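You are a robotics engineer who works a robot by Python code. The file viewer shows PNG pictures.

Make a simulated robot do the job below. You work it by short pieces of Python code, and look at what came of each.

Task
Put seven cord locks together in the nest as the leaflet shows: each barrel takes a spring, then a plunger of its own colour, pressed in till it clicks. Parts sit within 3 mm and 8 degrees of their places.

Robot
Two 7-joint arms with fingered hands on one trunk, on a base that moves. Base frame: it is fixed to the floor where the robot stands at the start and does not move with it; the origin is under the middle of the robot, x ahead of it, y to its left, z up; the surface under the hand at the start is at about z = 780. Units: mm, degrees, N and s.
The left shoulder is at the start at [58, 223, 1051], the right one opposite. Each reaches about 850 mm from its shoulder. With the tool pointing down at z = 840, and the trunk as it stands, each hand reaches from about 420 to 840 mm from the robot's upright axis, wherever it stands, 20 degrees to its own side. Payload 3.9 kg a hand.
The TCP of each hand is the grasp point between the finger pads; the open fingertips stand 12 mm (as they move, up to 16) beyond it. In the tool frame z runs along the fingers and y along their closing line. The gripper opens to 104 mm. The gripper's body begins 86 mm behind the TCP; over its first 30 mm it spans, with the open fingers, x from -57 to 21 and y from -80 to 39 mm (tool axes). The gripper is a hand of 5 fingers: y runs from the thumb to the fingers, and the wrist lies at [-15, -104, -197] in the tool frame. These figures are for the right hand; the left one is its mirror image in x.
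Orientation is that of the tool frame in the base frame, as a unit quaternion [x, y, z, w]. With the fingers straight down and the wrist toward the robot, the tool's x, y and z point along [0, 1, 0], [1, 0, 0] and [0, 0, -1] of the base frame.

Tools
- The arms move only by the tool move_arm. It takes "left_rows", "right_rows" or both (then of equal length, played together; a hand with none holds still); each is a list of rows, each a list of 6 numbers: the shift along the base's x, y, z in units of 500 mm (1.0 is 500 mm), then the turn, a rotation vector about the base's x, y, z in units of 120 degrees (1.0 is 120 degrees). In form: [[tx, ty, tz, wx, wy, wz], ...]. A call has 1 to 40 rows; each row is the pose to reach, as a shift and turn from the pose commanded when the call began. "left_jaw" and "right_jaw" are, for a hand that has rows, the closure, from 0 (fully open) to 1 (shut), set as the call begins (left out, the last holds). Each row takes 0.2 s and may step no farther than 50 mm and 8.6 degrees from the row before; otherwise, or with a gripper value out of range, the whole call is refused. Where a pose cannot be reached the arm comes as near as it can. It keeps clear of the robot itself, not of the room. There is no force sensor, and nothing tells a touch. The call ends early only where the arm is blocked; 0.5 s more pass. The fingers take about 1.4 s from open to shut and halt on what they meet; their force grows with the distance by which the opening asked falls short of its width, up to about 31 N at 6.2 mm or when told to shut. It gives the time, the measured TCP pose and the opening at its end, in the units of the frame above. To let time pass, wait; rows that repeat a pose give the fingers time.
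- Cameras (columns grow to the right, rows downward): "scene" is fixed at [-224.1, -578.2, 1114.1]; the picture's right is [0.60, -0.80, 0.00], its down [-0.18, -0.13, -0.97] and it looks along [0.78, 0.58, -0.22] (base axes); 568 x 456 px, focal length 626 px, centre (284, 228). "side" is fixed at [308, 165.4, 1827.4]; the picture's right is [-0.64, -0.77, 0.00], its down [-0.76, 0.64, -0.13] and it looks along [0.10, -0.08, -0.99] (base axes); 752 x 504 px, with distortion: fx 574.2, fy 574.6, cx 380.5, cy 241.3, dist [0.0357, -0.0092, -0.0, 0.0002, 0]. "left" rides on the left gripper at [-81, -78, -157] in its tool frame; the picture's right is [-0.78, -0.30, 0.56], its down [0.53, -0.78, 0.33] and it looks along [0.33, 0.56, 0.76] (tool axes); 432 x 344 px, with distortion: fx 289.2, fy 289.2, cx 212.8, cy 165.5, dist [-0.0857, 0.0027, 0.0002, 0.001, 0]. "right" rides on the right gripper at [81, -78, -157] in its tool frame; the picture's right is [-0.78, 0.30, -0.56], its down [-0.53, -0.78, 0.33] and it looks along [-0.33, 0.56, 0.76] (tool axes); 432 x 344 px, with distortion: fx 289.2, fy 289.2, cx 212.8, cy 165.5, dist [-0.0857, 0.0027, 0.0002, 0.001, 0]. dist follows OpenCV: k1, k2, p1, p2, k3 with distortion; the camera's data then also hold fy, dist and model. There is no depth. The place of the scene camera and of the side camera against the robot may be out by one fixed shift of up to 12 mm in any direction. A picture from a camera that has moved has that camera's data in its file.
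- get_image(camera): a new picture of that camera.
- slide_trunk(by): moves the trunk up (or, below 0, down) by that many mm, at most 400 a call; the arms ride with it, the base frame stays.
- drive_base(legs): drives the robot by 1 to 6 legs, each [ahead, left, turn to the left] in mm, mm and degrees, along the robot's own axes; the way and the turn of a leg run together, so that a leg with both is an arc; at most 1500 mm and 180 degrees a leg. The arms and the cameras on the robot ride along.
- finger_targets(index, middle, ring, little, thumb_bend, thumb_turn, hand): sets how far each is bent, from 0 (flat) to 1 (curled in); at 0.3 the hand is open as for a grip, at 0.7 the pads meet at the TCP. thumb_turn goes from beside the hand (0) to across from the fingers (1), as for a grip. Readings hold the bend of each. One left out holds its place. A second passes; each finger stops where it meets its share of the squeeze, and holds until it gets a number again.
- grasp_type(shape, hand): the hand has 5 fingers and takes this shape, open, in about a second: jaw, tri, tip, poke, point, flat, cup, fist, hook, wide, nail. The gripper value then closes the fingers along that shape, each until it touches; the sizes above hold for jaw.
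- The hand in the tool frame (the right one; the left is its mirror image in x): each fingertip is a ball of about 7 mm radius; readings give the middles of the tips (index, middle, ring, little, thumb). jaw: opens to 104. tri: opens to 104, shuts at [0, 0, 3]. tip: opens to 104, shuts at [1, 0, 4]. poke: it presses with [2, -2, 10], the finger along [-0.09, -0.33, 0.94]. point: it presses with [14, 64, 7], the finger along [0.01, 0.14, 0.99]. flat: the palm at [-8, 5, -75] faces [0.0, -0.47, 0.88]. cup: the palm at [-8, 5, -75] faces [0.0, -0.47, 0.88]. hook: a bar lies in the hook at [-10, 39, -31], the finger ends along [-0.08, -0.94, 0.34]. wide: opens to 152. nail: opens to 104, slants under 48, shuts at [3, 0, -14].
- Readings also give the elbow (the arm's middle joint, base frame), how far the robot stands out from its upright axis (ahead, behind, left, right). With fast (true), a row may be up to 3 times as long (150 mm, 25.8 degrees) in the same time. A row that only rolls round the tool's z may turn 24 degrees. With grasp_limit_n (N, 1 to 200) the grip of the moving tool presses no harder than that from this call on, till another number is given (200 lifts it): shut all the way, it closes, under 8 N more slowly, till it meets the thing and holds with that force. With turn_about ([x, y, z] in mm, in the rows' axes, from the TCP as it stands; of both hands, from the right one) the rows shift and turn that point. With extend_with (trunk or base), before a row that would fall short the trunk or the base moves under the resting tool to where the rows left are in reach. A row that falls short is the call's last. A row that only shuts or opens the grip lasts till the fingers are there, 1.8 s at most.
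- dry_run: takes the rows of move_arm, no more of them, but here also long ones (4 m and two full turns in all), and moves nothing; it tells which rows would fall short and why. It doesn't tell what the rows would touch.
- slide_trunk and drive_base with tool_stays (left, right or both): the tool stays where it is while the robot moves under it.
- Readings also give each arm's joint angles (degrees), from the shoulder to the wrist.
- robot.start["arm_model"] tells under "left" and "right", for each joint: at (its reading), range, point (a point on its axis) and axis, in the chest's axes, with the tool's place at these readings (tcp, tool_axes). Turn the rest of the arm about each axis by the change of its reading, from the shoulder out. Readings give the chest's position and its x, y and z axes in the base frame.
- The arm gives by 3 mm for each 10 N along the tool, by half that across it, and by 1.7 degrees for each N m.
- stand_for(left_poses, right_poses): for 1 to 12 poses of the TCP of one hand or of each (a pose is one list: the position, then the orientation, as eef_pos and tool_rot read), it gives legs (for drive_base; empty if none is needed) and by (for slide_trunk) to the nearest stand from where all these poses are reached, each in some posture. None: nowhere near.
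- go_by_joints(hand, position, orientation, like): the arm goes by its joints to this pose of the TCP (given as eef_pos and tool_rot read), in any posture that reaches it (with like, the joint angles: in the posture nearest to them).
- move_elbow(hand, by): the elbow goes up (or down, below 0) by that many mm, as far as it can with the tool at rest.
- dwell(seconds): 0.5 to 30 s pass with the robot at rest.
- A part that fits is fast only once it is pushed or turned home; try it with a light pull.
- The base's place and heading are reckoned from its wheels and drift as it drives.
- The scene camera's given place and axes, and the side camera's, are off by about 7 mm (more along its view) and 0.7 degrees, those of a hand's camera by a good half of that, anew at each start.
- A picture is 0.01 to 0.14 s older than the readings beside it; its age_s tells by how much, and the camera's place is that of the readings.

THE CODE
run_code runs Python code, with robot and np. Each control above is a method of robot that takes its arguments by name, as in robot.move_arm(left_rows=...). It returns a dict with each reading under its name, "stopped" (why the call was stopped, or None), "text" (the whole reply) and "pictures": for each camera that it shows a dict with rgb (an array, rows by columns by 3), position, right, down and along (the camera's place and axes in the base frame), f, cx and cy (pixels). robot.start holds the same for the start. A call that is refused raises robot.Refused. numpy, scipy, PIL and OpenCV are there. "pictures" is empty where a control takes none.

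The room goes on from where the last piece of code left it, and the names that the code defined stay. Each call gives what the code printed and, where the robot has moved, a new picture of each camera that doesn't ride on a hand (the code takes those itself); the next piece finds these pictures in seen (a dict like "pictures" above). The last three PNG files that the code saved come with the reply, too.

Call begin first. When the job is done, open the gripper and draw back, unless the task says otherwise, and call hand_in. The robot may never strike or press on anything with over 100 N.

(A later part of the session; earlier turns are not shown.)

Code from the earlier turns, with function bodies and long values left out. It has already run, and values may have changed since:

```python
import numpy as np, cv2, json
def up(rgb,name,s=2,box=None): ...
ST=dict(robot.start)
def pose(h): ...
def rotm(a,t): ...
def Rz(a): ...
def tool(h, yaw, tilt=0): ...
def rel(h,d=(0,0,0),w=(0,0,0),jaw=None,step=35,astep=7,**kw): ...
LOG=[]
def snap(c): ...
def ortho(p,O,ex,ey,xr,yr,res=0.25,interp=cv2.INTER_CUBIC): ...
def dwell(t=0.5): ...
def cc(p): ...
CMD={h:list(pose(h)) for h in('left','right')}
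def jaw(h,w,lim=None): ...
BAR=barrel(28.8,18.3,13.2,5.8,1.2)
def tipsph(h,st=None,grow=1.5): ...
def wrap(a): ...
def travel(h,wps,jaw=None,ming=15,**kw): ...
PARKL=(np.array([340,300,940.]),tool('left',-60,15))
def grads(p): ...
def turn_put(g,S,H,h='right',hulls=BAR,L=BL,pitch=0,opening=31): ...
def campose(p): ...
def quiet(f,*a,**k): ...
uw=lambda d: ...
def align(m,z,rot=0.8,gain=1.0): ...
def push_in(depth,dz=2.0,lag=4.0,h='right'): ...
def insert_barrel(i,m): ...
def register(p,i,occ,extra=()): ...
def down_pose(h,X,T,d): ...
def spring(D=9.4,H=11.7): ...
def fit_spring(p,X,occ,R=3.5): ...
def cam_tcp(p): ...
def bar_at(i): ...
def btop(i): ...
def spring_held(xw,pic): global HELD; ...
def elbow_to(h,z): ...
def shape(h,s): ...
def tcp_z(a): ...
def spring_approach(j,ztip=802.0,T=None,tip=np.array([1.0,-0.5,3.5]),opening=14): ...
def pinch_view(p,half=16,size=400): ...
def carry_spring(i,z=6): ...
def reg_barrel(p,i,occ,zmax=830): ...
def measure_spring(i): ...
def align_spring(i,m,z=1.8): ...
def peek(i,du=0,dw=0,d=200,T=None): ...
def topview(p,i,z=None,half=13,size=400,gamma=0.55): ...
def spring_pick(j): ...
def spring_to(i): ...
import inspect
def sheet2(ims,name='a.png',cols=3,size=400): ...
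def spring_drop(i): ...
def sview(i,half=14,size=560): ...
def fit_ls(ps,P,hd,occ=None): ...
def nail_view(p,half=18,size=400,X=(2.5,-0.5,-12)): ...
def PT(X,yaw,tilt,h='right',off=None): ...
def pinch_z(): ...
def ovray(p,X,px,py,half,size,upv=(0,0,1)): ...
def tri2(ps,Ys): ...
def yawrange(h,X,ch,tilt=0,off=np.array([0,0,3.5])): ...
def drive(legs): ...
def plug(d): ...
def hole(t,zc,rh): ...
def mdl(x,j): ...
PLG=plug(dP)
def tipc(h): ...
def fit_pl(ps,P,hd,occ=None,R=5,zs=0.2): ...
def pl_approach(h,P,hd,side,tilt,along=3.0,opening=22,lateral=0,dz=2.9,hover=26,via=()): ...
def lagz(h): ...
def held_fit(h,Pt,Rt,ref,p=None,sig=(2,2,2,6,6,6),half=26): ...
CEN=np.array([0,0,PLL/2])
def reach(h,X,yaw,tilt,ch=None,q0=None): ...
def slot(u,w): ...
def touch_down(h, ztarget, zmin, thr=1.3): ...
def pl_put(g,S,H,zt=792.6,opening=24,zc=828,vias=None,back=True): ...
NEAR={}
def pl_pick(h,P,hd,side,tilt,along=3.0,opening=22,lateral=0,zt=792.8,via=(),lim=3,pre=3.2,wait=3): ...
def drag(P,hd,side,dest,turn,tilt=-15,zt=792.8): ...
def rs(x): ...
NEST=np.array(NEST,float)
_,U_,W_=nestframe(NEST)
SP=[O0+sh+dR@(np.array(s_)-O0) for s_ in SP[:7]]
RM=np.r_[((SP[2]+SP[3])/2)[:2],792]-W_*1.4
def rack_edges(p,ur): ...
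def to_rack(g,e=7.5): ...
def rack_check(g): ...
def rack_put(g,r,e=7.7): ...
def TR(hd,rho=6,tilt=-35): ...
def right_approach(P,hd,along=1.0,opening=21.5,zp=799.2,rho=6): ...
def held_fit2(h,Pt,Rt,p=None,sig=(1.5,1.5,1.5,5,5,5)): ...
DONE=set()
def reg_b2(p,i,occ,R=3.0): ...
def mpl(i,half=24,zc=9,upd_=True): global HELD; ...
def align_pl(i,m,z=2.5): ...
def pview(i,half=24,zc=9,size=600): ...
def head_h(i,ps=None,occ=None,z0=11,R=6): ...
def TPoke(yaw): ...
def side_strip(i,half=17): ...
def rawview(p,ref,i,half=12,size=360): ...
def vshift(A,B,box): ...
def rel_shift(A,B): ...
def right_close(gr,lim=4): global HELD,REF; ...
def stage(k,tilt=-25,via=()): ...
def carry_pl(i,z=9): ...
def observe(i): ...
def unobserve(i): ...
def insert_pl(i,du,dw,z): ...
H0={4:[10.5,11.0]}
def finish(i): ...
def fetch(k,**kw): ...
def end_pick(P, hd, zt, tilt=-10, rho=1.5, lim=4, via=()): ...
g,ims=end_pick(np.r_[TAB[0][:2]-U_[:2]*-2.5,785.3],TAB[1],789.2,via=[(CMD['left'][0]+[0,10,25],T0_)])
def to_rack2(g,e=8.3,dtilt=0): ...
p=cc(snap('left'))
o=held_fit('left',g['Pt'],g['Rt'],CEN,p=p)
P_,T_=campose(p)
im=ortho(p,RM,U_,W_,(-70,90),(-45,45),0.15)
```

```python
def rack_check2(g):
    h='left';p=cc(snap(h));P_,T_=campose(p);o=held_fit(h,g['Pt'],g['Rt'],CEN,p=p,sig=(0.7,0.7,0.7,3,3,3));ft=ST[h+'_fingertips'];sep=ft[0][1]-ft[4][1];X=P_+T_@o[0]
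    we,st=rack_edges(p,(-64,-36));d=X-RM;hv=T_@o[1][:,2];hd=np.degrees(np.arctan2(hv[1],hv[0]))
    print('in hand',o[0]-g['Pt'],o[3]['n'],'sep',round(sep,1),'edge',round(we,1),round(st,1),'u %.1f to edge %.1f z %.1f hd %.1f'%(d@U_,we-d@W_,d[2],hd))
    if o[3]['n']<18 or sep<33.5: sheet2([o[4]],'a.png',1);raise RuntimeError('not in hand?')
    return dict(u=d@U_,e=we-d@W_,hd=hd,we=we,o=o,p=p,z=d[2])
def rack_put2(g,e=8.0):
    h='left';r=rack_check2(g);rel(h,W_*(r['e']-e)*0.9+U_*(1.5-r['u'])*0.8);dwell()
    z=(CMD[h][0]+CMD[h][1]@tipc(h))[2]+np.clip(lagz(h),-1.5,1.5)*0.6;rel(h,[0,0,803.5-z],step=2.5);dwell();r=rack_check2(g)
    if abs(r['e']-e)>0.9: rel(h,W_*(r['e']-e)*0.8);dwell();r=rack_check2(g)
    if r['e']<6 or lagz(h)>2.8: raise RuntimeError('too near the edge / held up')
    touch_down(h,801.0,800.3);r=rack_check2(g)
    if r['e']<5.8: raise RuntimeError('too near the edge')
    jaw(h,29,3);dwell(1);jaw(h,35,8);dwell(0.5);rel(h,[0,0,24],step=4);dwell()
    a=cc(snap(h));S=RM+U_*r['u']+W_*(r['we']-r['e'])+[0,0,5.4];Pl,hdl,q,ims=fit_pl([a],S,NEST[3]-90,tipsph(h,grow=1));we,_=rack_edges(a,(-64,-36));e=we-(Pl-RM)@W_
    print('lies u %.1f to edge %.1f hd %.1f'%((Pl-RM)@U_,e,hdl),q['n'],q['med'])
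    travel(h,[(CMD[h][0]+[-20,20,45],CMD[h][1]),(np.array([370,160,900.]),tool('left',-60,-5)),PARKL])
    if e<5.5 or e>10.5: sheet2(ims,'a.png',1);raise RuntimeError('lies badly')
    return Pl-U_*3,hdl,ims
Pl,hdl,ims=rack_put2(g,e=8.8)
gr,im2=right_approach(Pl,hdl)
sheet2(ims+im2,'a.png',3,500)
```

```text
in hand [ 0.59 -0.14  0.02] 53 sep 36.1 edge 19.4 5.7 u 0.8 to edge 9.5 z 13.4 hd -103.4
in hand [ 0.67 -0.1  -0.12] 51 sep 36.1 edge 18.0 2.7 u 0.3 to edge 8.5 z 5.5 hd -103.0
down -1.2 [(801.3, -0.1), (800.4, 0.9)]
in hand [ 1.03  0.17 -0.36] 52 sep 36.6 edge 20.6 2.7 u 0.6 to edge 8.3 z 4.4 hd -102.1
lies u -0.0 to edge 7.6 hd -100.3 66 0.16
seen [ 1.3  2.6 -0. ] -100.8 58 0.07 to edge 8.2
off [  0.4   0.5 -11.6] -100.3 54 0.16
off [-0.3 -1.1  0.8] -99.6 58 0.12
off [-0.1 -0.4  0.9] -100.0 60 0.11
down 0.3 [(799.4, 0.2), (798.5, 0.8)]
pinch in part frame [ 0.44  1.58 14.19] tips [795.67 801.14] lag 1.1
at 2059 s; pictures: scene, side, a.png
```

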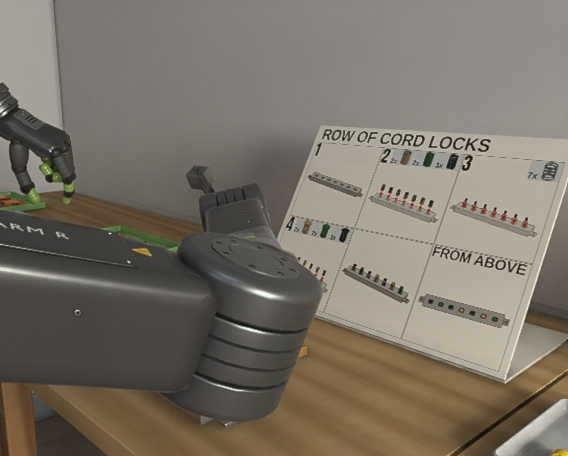

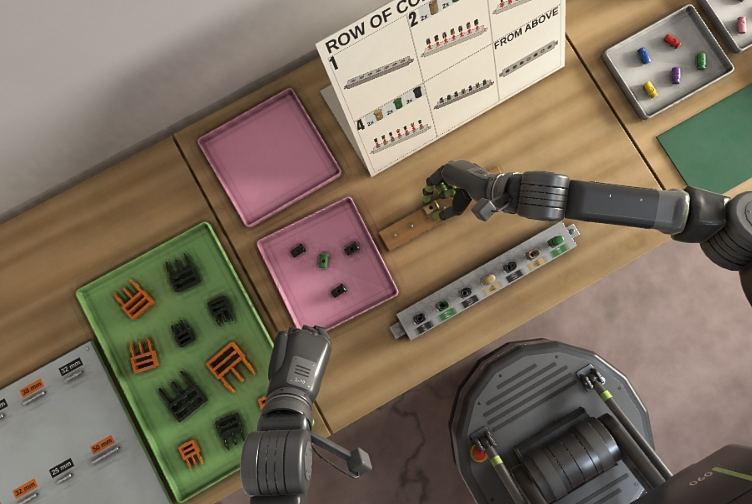

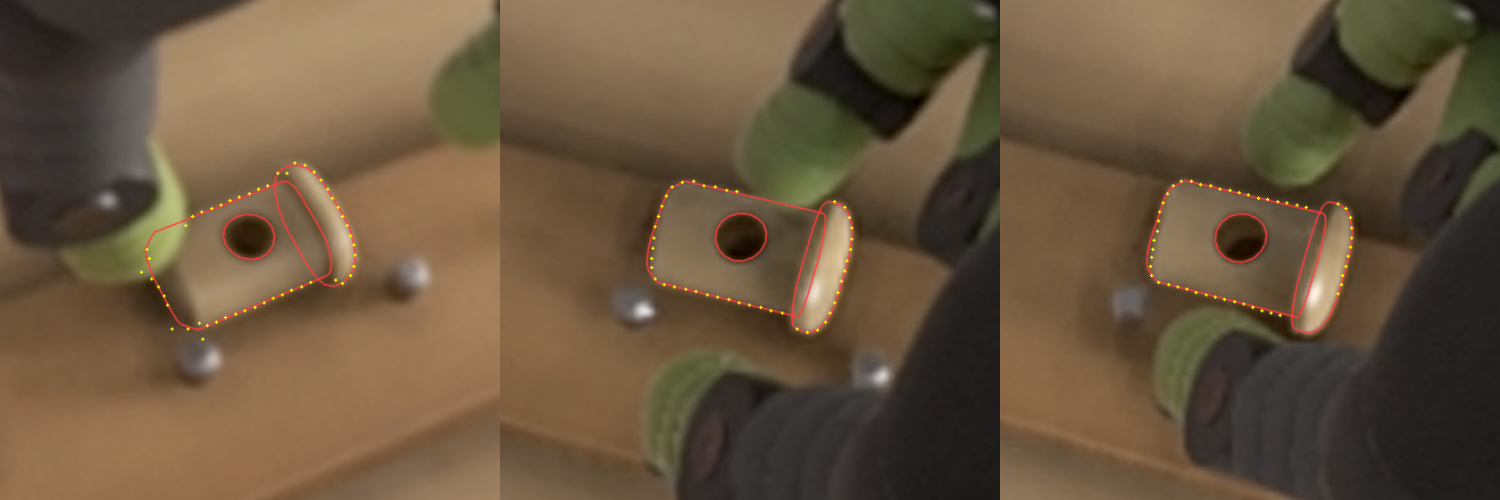

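```python
PLG_L=[H*[0.95,0.91,1] for H in PLG];BAR_L=[H*[0.96,0.93,1] for H in BAR]
src=inspect.getsource(reg_b2).replace("H=bar_at(i);","Xb_=pocket(i).copy();Xb_[2]=BZ;H=bar_at(i) if p['cam']=='right' else place(BAR_L,Xb_,RUP)[0];");exec(src)
src=inspect.getsource(mpl).replace("sets=[(0,PLG),(1,PLG),(0,PFEAT)]","sets=[(0,PLG),(1,PLG_L),(0,PFEAT)]").replace("[place(PLG,Pp,Rp,CEN)],Pp,fing","[place(PLG_L,Pp,Rp,CEN)],Pp,fing");exec(src)
def align_pl(i,m,z=2.5):
    for k in range(4):
        m['w'][2]*=0.6
        align(m,z,rot=(0.6 if k==0 else 0.4) if np.abs(m['w']).max()>1.8 else 0,gain=0.9 if k==0 else 0.65);m=mpl(i)
        if abs(m['d']@U_)<0.7 and abs(m['d']@W_)<0.6 and np.abs(m['w'][:2]).max()<2.6:break
    return m
def bring(i,gr):
    im3=right_close(gr)
    carry_pl(i);m=mpl(i);im0=m['ims']
    if np.hypot(m['d']@U_,m['d']@W_)<4 and abs(m['d'][2]-9)<3.5: m=align_pl(i,m)
    sheet2(im3[-1:]+m['ims'],'a.png',3,560);return m
m=bring(6,gr)
```

```text
held [ 0.07 -2.5   4.87] [0.13 3.23 2.89] 35 0.14
creep [ 0.39 -0.15  0.35] [-2.4   0.21  2.12] 32 sep 25.0 pinch at [ 2.23  1.31 13.53]
{'hand': 253, 'leaf': 84, 'low': 123, 'marg': 11, 'ikerr': 0, 'cam': 271} [-14.7, -439.4, 1011.6]
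sep 25.1
{'hand': 64, 'leaf': 113, 'low': 68, 'marg': 24, 'ikerr': 0, 'cam': 861} [152.4, 195.1, 955.4]
{'hand': 30, 'leaf': 118, 'low': 42, 'marg': 28, 'ikerr': 0, 'cam': 881} [142.3, 221.2, 921.5]
right [1.14 0.13] 75 0.23 | left [1.04 0.07] 101 0.22 | 
 bottom u -0.9 w -0.9 z 8.3; turn needed about u 1.7 w -1.4 z 1.2; dz 0.5 72 0.17 hand [-0.27 -0.02  0.8 ]
right [0.41 0.68] 65 0.21 | left [1.12 0.17] 81 0.21 | 
 bottom u -1.3 w 0.5 z 2.2; turn needed about u 1.9 w 1.6 z 0.2; dz 0.3 71 0.19 hand [-0.33 -0.01  0.61]
right [-0.37  0.24] 73 0.26 | left [1.11 0.1 ] 104 0.21 | 
 bottom u 1.6 w 0.9 z 4.8; turn needed about u 0.4 w 2.0 z -1.9; dz 0.1 86 0.21 hand [-0.97 -0.14  0.23]
right [ 0.84 -0.08] 64 0.2 | left [1.13 0.24] 77 0.32 | 
 bottom u -0.8 w 0.1 z 1.1; turn needed about u 1.0 w 0.5 z -1.2; dz 0.4 55 0.15 hand [-0.4  -0.31  0.53]
right [ 1.26 -0.1 ] 65 0.29 | left [1.12 0.14] 91 0.18 | 
 bottom u -0.2 w -0.3 z 3.2; turn needed about u -0.1 w -1.0 z -2.5; dz 0.5 78 0.24 hand [-0.22 -0.43  0.43]
at 2085 s; pictures: scene, side, a.png
```

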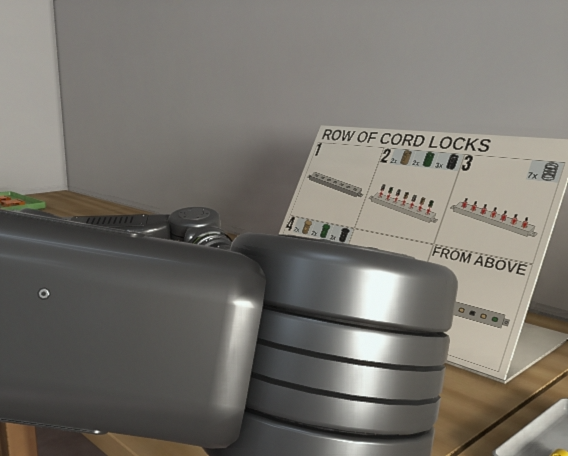

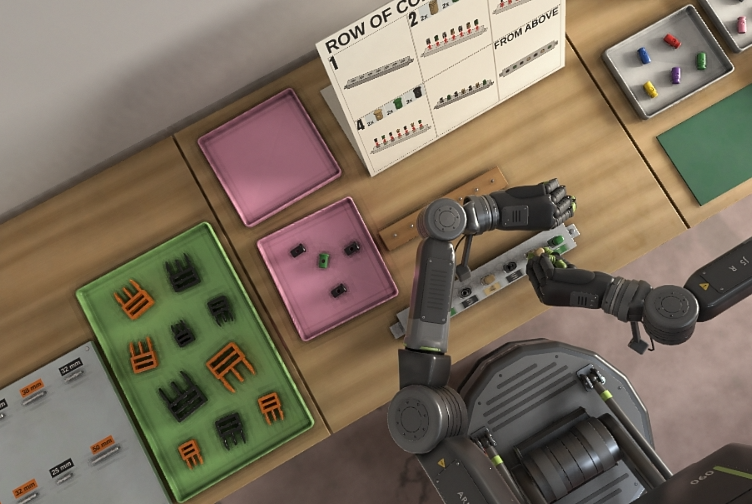

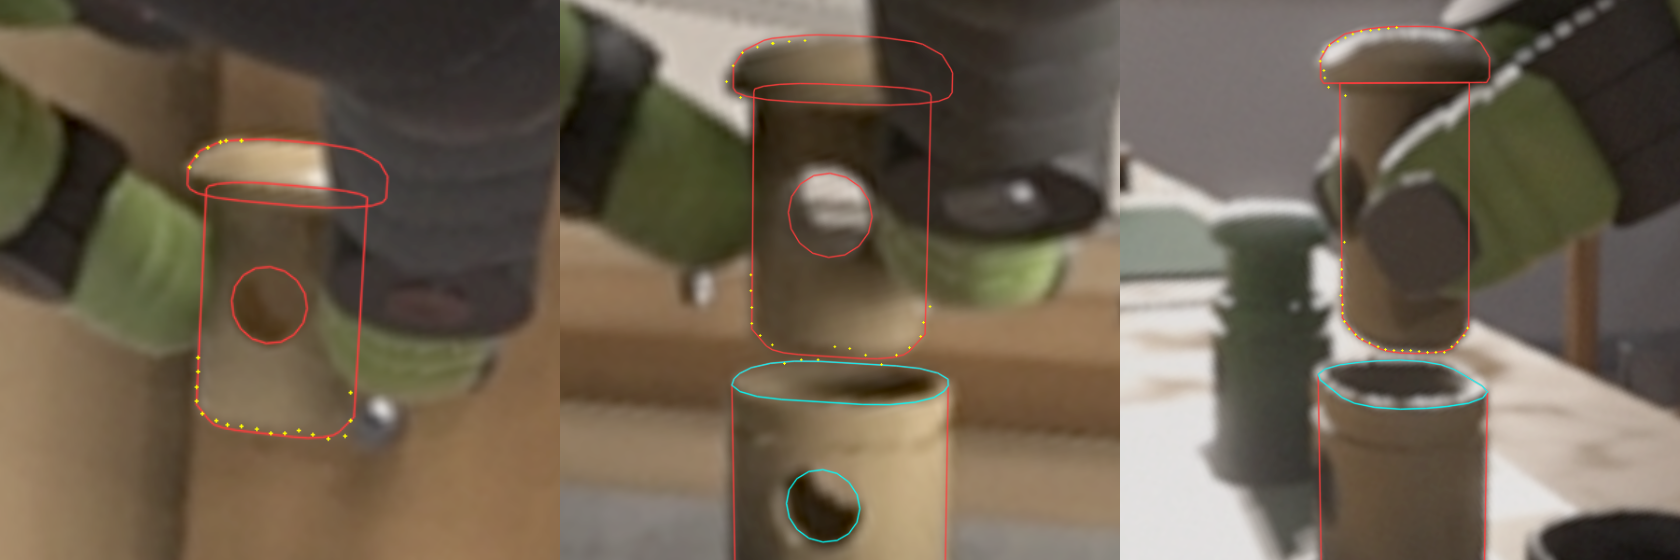

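```python
def insert_pl(i,du,dw,z):
    if np.hypot(du,dw)>0.5: rel('right',-U_*du*0.7-W_*dw*0.7+[0,0,-0.5]);z-=0.5
    rel('right',[0,0,-(z+3.3)],step=1.3);dwell();v=pview(i);l=lagz('right');print('lag',l,end=' ')
    if l>2.2: return v
    rel('right',[0,0,-3.7],step=1.2);dwell();v+=pview(i);ft=ST['right_fingertips'];print('lag',lagz('right'),'sep',ft[0][1]-ft[4][1]);return v
v=insert_pl(6,-0.2,-0.3,3.2);sheet2(v,'a.png',4,400);up(LOG[-3]['rgb'] if LOG[-3]['cam']=='right' else LOG[-1]['rgb'],'b.png',2)
```

```text
lag 1.0 lag 0.6 sep 24.9
at 2088 s; pictures: scene, side, a.png, b.png
```

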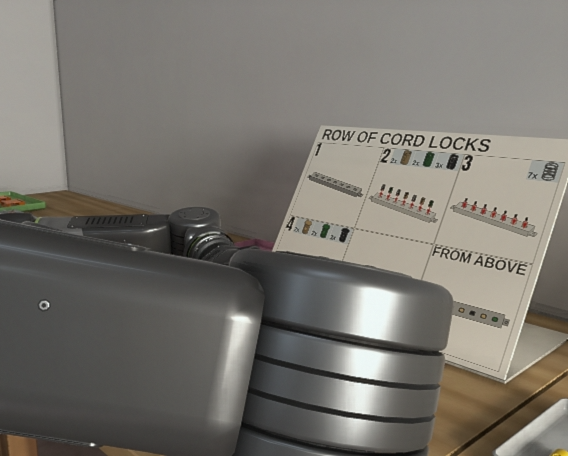

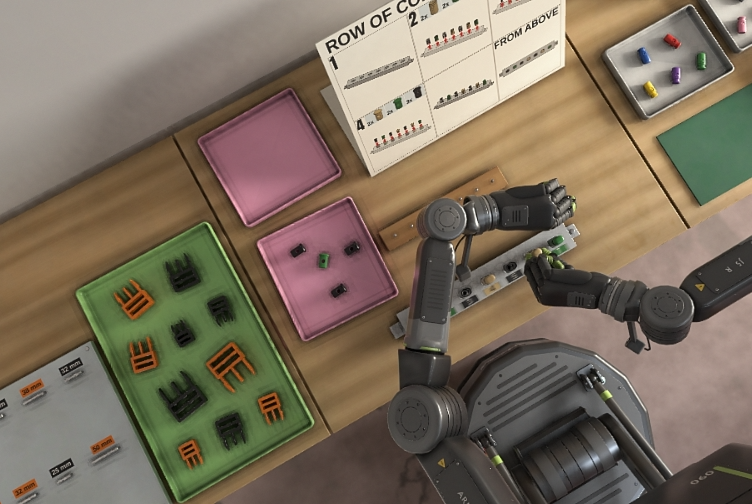

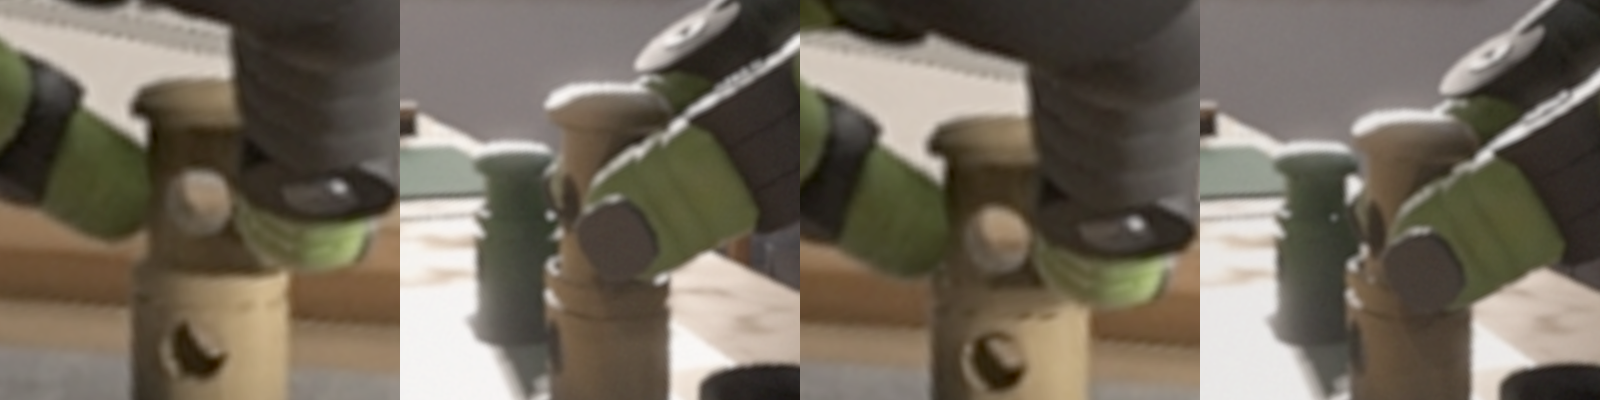

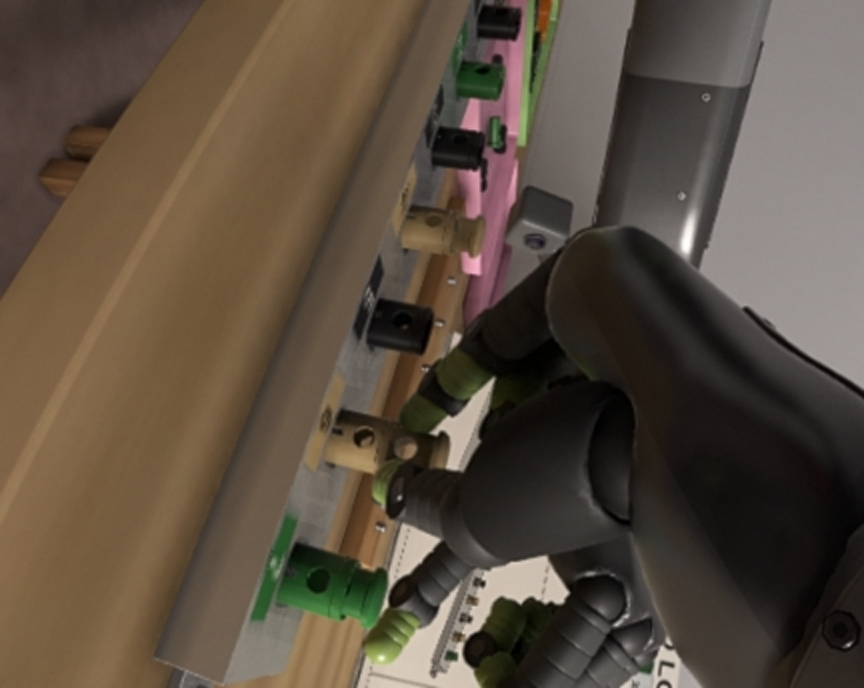

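```python
im0=finish(6)
def stage2(k,tilt=8,via=None):
    P,hd=NEAR[k];via=[(np.array([370,230,900.]),tool('left',-55,0))] if via is None else via
    g,ims=end_pick(P,hd,792.6,tilt=tilt,via=via);to_rack2(g);Pl,hdl,im2=rack_put2(g);del NEAR[k]
    gr,im3=right_approach(Pl,hdl);return gr,ims[-1:]+im2+im3[-1:]
if max(H0[6])<12.5:
    gr,ims=stage2('kB');sheet2(im0+ims,'a.png',3)
else: sheet2(im0,'a.png',2)
```

```text
head 6 [11.0, 11.2]
seen [-0.03 -0.35 -0.06] -98.3 70 0.31
off [ 1.65 -0.02  0.23] 58
off [ 0.94 -0.14  0.13] 64
down 0.7 [(793.6, -0.1), (792.7, 0.6), (791.8, 2.4)]
pinch in part frame [-1.17  5.83 12.95] [794.36 794.24]
held [0.25 0.37 1.24] [ -1.75  -0.56 -11.18] 42 0.1 sep 36.6
creep [-0.27  0.29  0.27] [-0.84 -2.24 -0.86] 42 sep 36.6
{'hand': 174, 'leaf': 95, 'low': 131, 'marg': 40, 'ikerr': 0, 'cam': 954}
in hand [ 0.47  0.   -0.13] 43 sep 37.4 edge 18.8 5.5 u -0.4 to edge 6.2 z 12.2 hd -101.3
in hand [ 0.28  0.37 -0.19] 42 sep 36.6 edge 24.7 2.3 u 2.1 to edge 13.8 z 4.2 hd -101.0
in hand [ 0.24  0.15 -0.08] 45 sep 36.6 edge 24.4 2.4 u 1.5 to edge 10.9 z 3.4 hd -100.8
down -1.1 [(801.7, 0.3), (800.8, 1.8)]
in hand [ 0.24  0.12 -0.07] 46 sep 36.6 edge 24.8 2.6 u 1.1 to edge 11.5 z 3.3 hd -100.8
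lies u -3.2 to edge 6.8 hd -101.1 59 0.38
seen [ 3.5  0.6 -0. ] -104.8 47 0.29 to edge 8.4
off [  2.2   1.6 -13.5] -100.7 38 0.13
off [0.3 0.2 0.7] -100.5 58 0.19
down 1.6 [(799.9, -0.6), (799.0, 0.8), (798.1, 1.0)]
pinch in part frame [-1.82  0.86 14.52] tips [797.67 801.87] lag 2.6
at 2160 s; pictures: scene, side, a.png
```

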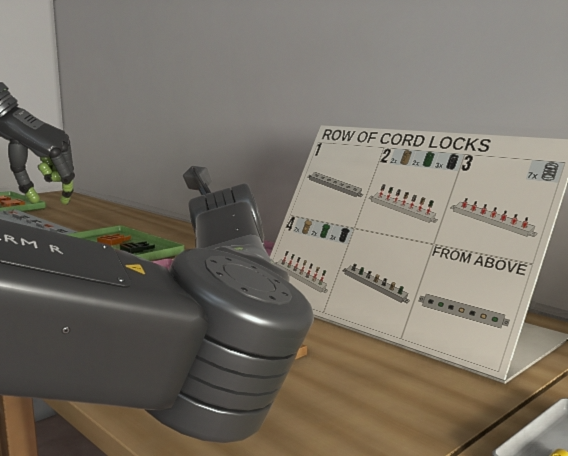

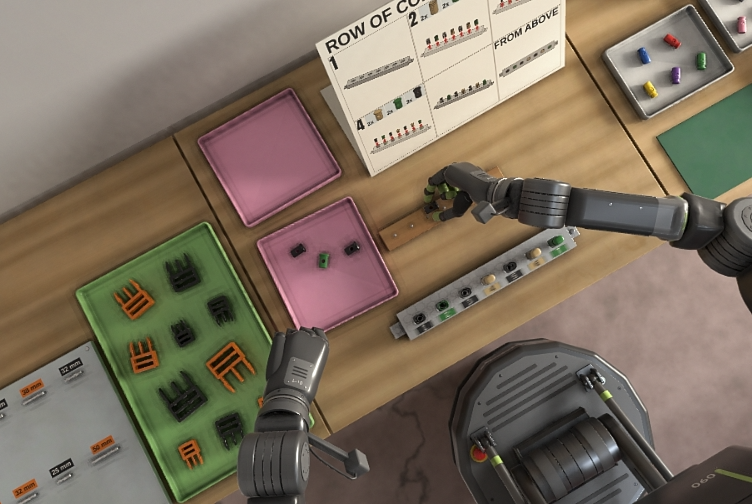

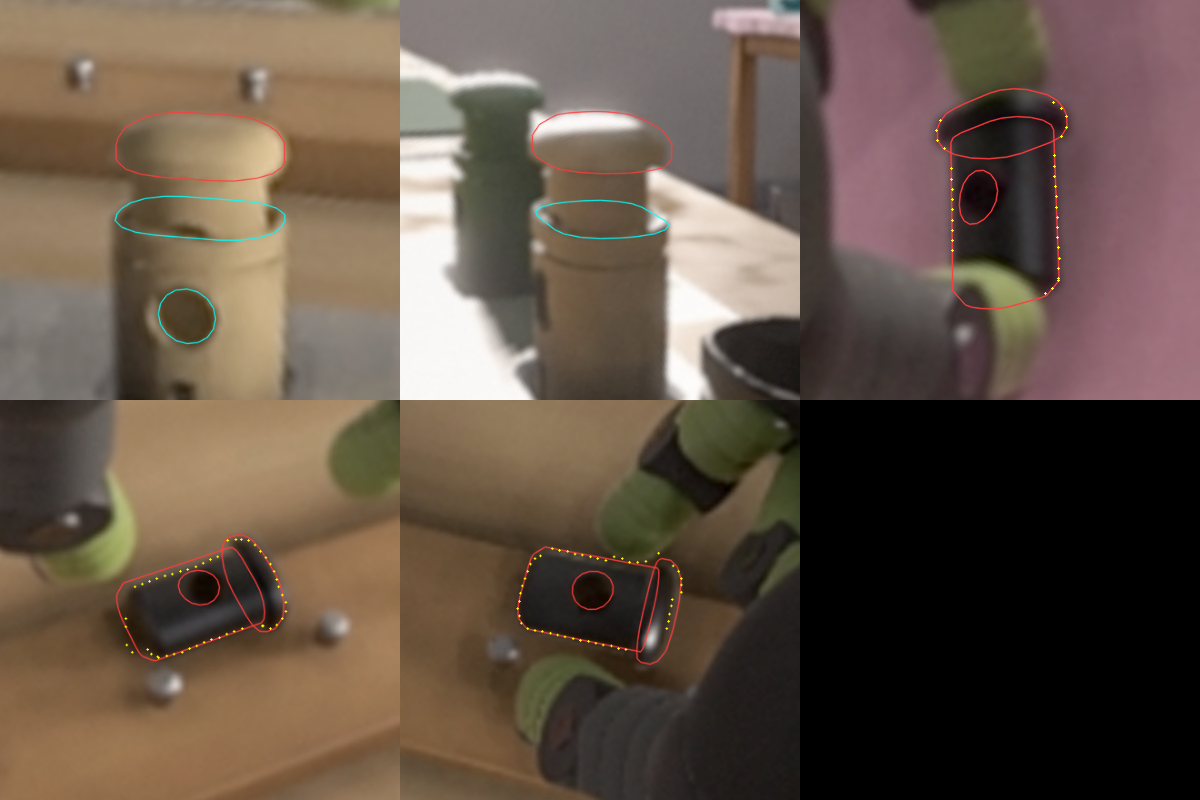

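```python
_re=rack_edges
def rack_edges(p,ur):
    w,s_=_re(p,ur)
    if s_<3.5 or not 17.3<w<21.3: print('[edge default]',round(w,1),round(s_,1),end=' ');return 19.2,0
    return w,s_
src=inspect.getsource(right_approach)
src=src.replace("    rel(h,np.r_[0.7*d[:2],0]);rel(h,[0,0,0.5*(d[2]-13)],step=3);dwell()","    if abs(hd3-hd2)>2: hd2=0.3*hd2+0.7*hd3;T=TR(hd2,rho);go(h,CMD[h][0]+CMD[h][1]@tipc(h)-T@tipc(h),T)\n    rel(h,np.r_[0.7*d[:2],0]);rel(h,[0,0,0.5*(d[2]-13)],step=3);dwell()")
src=src.replace("def right_approach(P,hd,along=1.0,opening=21.5,zp=799.2,rho=6):","def right_approach(P,hd,along=1.0,opening=21.5,zp=799.2,rho=6,far=True):").replace("travel(h,[(P+off+[0,-50,105],tool(h,hd+100,-15)),(P+off+[0,0,60],T),(P+off+[0,0,26],T)]","travel(h,([(P+off+[0,-50,105],tool(h,hd+100,-15)),(P+off+[0,0,60],T)] if far else [])+[(P+off+[0,0,26],T)]")
src=src.replace("    T=TR(hd2,rho);Gf=","    hd2=0.5*(hd2+hd);T=TR(hd2,rho);Gf=")
exec(src)
P_,T_=pose('right');Pl=P_+T_@gr['Pt'];rel('right',[0,0,22],step=4)
gr,im3=right_approach(Pl,-100.6,far=False)
if abs(gr['e'][0])<2.2 and abs(gr['e'][2]-1)<2 and gr['e'][1]<2.8: m=bring(5,gr)
else: sheet2(im3,'a.png',2)
```

```text
seen [ 1.  -1.2 -0. ] -103.4 45 0.26 to edge 8.4
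off [  0.6   0.1 -12.6] -100.6 41 0.12
off [-0.4  0.9 -0.6] -101.6 64 0.14
off [-2.  -0.  -0.3] -102.1 64 0.27
off [ 1.2  1.  -1.5] -99.3 61 0.17
down 0.9 [(800.0, 0.8), (799.1, 0.4), (798.2, 1.8)]
pinch in part frame [-0.29  1.86 14.84] tips [798.55 802.86] lag 2.7
held [ 0.02 -1.16  5.76] [ 0.03 -0.66  0.88] 33 0.18
creep [-0.08  0.07  0.14] [ 0.02 -0.29 -0.16] 33 sep 24.5 pinch at [ 0.92  2.27 13.94]
{'hand': 247, 'leaf': 84, 'low': 115, 'marg': 15, 'ikerr': 0, 'cam': 307} [6.6, -413.6, 1007.4]
sep 24.5
{'hand': 61, 'leaf': 114, 'low': 68, 'marg': 29, 'ikerr': 0, 'cam': 891} [156.1, 226.2, 959.7]
{'hand': 28, 'leaf': 118, 'low': 42, 'marg': 30, 'ikerr': 0, 'cam': 911} [142.8, 258.1, 928.4]
right [ 0.51 -0.84] 77 0.14 | left [-0.11  0.29] 104 0.16 | 
 bottom u 2.0 w -1.3 z 12.3; turn needed about u -0.7 w -2.5 z -0.5; dz -0.4 74 0.16 hand [-0.08  0.17  0.25]
right [ 1.05 -1.01] 59 0.16 | left [-0.09  0.3 ] 56 0.18 | 
 bottom u -2.1 w -1.0 z 0.7; turn needed about u 2.6 w 2.2 z -1.5; dz -0.0 49 0.16 hand [0.16 0.28 0.58]
right [ 0.61 -0.44] 75 0.12 | left [-0.1   0.28] 81 0.18 | 
 bottom u -0.9 w 0.8 z 3.7; turn needed about u 0.1 w 0.1 z -1.3; dz -0.5 78 0.18 hand [-0.25  0.27  0.35]
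right [ 0.43 -0.11] 65 0.13 | left [-0.07  0.29] 74 0.18 | 
 bottom u -0.5 w 0.1 z 1.7; turn needed about u 1.5 w 1.3 z -0.5; dz 0.1 56 0.17 hand [0.06 0.14 0.44]
at 2200 s; pictures: scene, side, a.png
```

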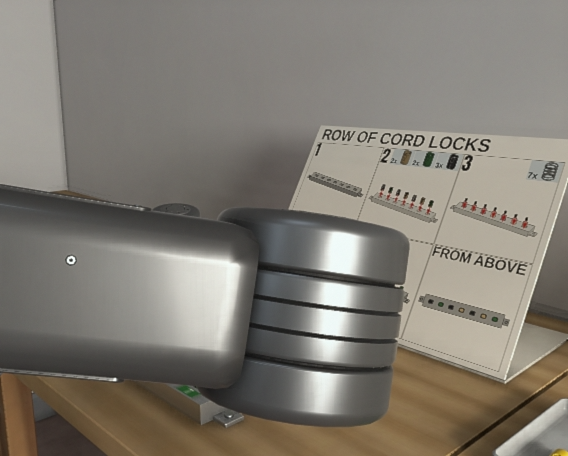

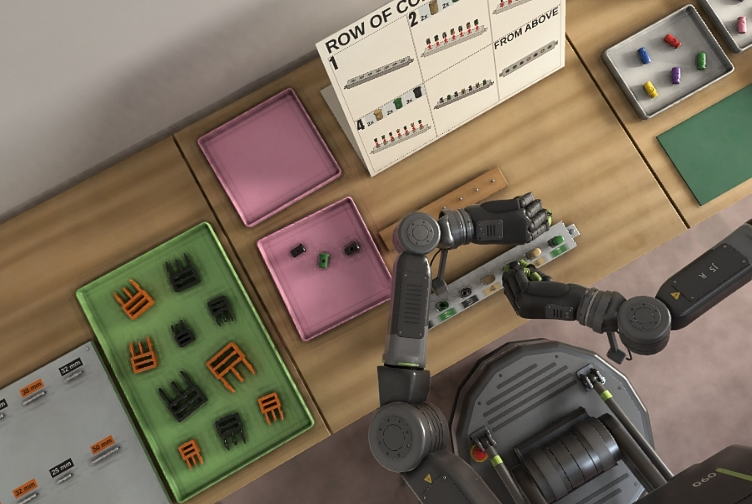

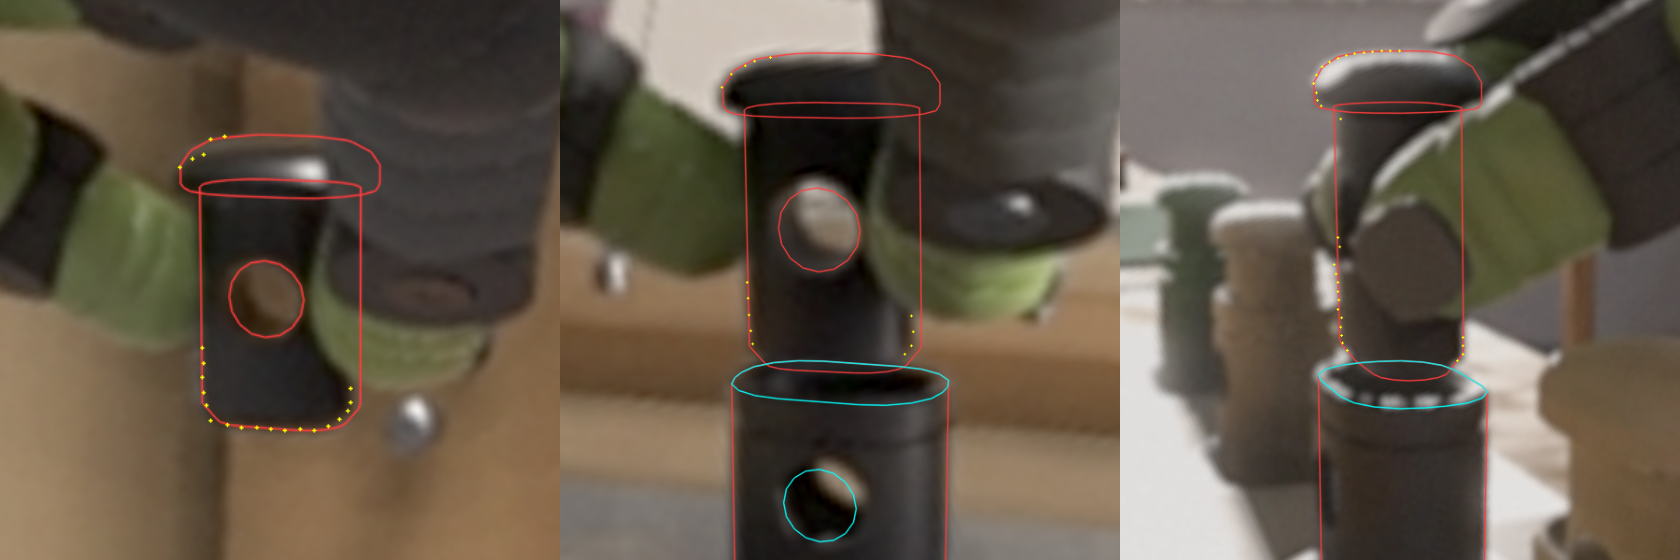

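```python
def align_pl(i,m,z=2.7):
    for k in range(5):
        m['w'][2]*=0.6
        align(m,4.5 if k==0 else z,rot=(0.5 if k==0 else 0.4) if np.abs(m['w']).max()>1.8 else 0,gain=0.7 if k==0 else 0.65);m=mpl(i)
        if k>0 and abs(m['d']@U_)<0.7 and abs(m['d']@W_)<0.6 and np.abs(m['w'][:2]).max()<2.6:break
    return m
v=insert_pl(5,-0.7,0.1,1.7);sheet2(v,'a.png',4,400)
```

```text
lag 0.7 lag 0.7 sep 24.5
at 2203 s; pictures: scene, side, a.png
```

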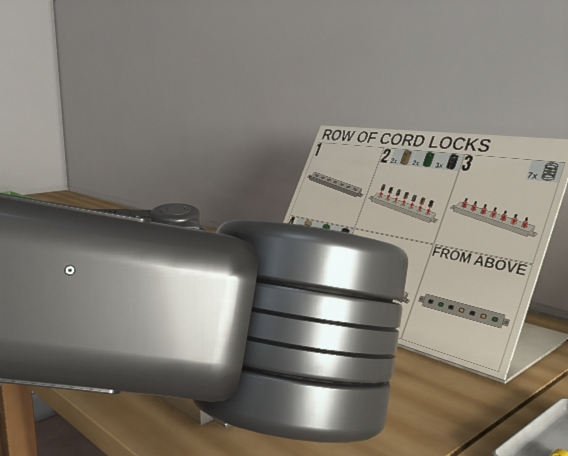

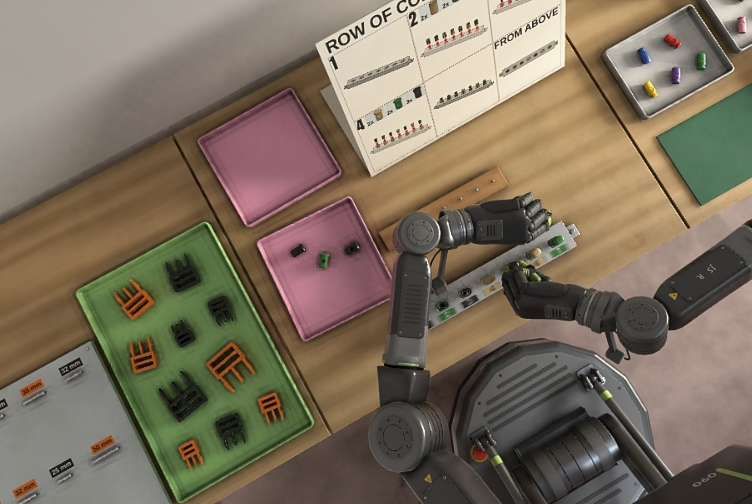

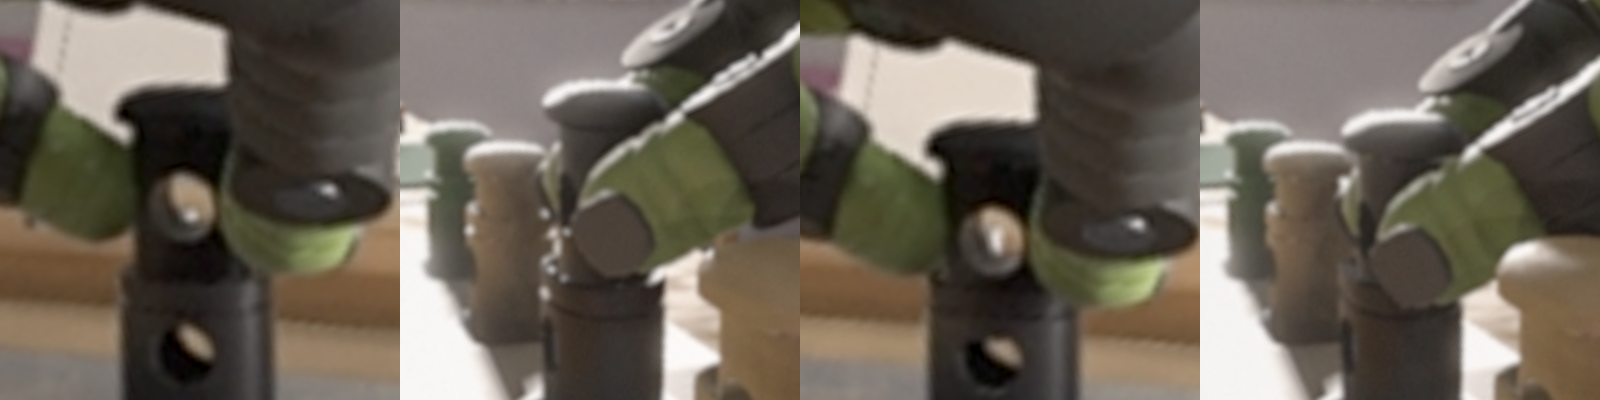

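```python
import inspect
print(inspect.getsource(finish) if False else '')
im0=finish(5)
print(DONE, NEAR)
```

```text
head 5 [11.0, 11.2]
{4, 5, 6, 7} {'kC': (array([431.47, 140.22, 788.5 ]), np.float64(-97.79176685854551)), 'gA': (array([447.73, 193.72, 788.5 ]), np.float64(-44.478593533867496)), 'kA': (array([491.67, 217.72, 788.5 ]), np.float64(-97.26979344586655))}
at 2217 s; pictures: scene, side
```

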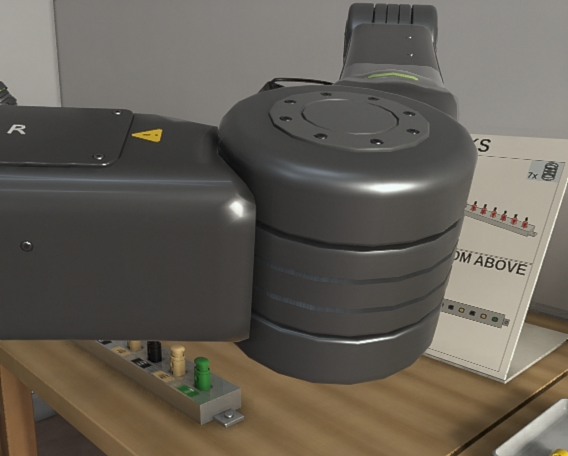

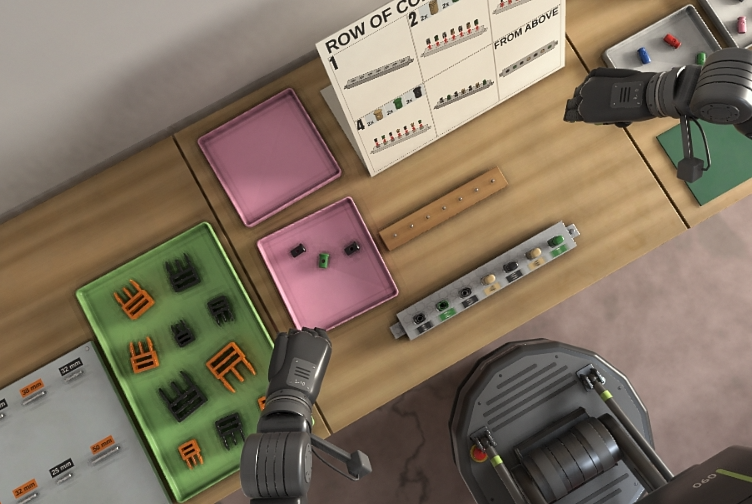

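```python
gr,ims=stage2('kA',tilt=20)
print({k:(np.round(v,1) if hasattr(v,'__len__') and not isinstance(v,(str,dict,list)) else v) for k,v in gr.items() if k in('e','P','hd')})
```

```text
seen [-1.6  -0.15 -0.08] -96.2 65 0.35
off [1.68 0.23 0.62] 65
off [1.78 1.75 0.7 ] 61
off [ 0.13 -1.57  0.  ] 60
off [1.12 1.36 0.45] 63
down 1.3 [(794.1, -0.6), (793.2, 0.3), (792.3, 1.4), (791.4, 2.3)]
pinch in part frame [ 0.89  6.17 12.97] [793.83 793.75]
held [-0.47  0.6   0.62] [-1.99  3.43 -9.73] 48 0.1 sep 36.5
creep [ 0.06 -0.32  0.23] [ 0.55 -0.72  2.71] 47 sep 36.8
{'hand': 176, 'leaf': 90, 'low': 125, 'marg': 30, 'ikerr': 0, 'cam': 980}
[edge default] 22.1 1.5 in hand [0.2  0.02 0.2 ] 49 sep 36.8 edge 19.2 0 u -1.7 to edge 9.0 z 11.1 hd -100.6
[edge default] 23.9 1.8 in hand [ 0.17 -0.24  0.19] 48 sep 36.8 edge 19.2 0 u 3.0 to edge 7.3 z 5.2 hd -100.9
down 0.2 [(802.0, 0.2), (801.1, 1.0), (800.2, 1.2)]
[edge default] 23.3 2.2 in hand [ 0.54 -0.07 -0.05] 50 sep 38.4 edge 19.2 0 u 2.5 to edge 8.0 z 1.9 hd -100.8
[edge default] 18.7 2.3 lies u 1.3 to edge 9.6 hd -102.4 70 0.3
seen [ 3.1  0.  -0. ] -103.4 61 0.17 to edge 10.2
off [ -0.9  -0.9 -13.3] -103.6 46 0.14
off [ 1.7 -0.2 -1. ] -107.6 49 0.16
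off [-0.  -0.4 -1.2] -107.4 51 0.18
down 0.5 [(799.9, -0.2), (799.0, 0.6), (798.1, 1.6)]
pinch in part frame [ 0.25  2.   13.6 ] tips [796.87 801.53] lag 2.0
{'e': array([0.2, 2. , 0.4])}
at 2279 s; pictures: scene, side
```

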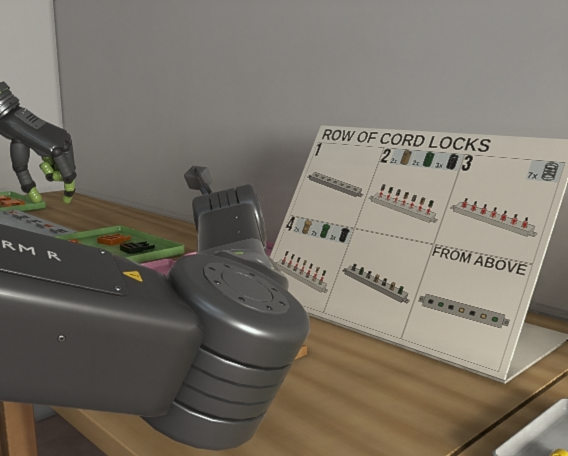

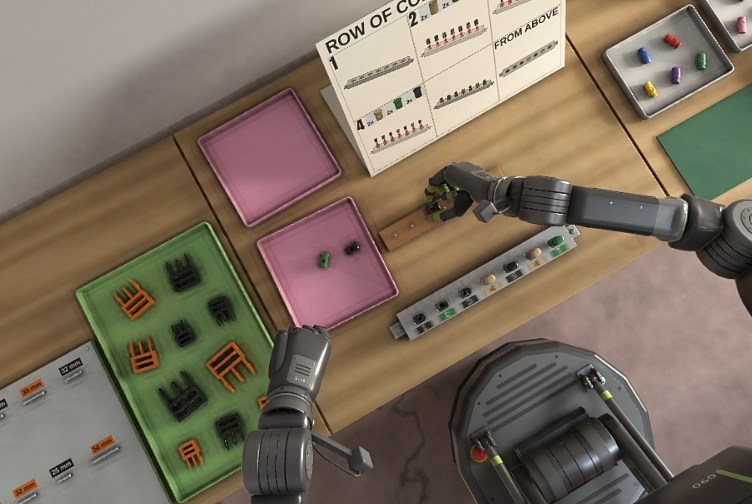

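```python
print(gr.keys(), gr['e'], len(ims))
sheet2(ims,'a.png',4,400)
```

```text
dict_keys(['Pt', 'Rt', 'e']) [0.25 2.   0.35] 3
at 2279 s; pictures: a.png
```

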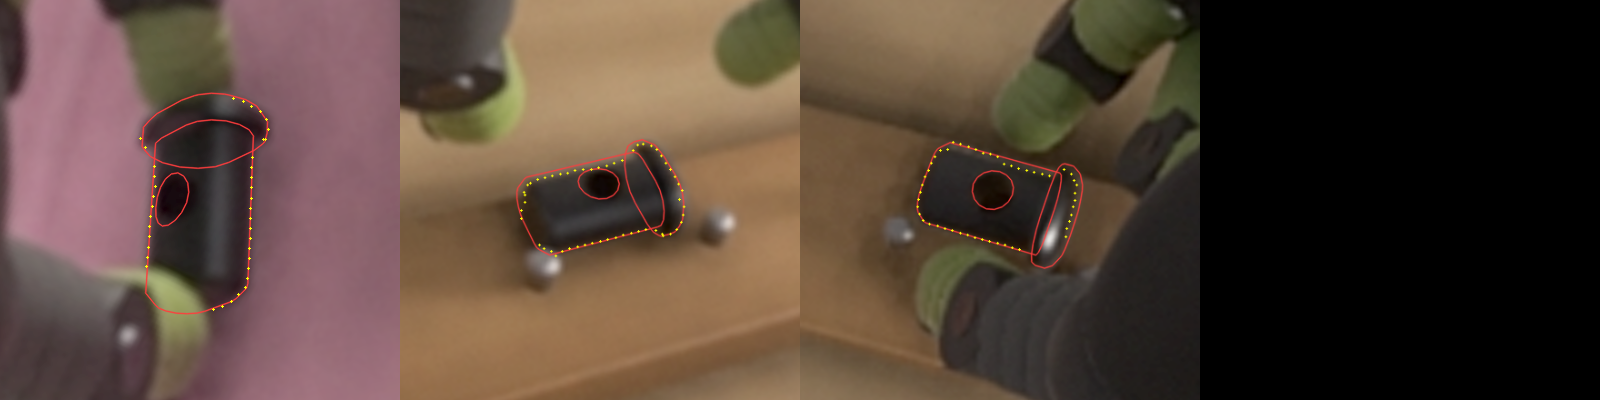

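```python
m=bring(3,gr)
print(m['d'])
```

```text
held [-0.95 -0.94  5.43] [-1.02  0.97  2.68] 41 0.17
creep [ 0.4  -0.32  0.57] [-1.82  1.05  1.27] 39 sep 25.8 pinch at [ 0.86  2.63 13.06]
{'hand': 172, 'leaf': 86, 'low': 106, 'marg': 27, 'ikerr': 0, 'cam': 408} [78.9, -306.1, 1038.7]
sep 25.1
{'hand': 62, 'leaf': 141, 'low': 67, 'marg': 25, 'ikerr': 0, 'cam': 944} [151.4, 285.7, 954.4]
{'hand': 29, 'leaf': 145, 'low': 42, 'marg': 30, 'ikerr': 0, 'cam': 962} [134.0, 314.0, 922.6]
right [ 1.   -0.07] 78 0.16 | left [-0.62 -0.36] 105 0.16 | 
 bottom u 0.1 w -0.6 z 9.9; turn needed about u -0.6 w 1.8 z 1.9; dz -0.4 70 0.2 hand [-0.5   0.1   0.36]
right [ 1.77 -0.25] 76 0.07 | left [-0.74 -0.35] 103 0.2 | 
 bottom u 0.3 w 0.4 z 5.1; turn needed about u -0.3 w 0.5 z 0.2; dz -0.4 74 0.23 hand [-0.41  0.04  0.32]
right [0.93 0.24] 63 0.12 | left [-0.72 -0.25] 74 0.18 | 
 bottom u 0.8 w -0.8 z 1.5; turn needed about u 2.2 w 2.2 z 0.6; dz -0.4 43 0.12 hand [-0.08 -0.08  0.36]
right [ 1.41 -1.32] 64 0.13 | left [-0.71 -0.27] 76 0.18 | 
 bottom u -0.1 w -0.5 z 2.3; turn needed about u 1.6 w 1.8 z 1.6; dz -0.3 64 0.16 hand [ 0.02 -0.14  0.28]
[-0.49  0.14  2.3 ]
at 2303 s; pictures: scene, side, a.png
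```

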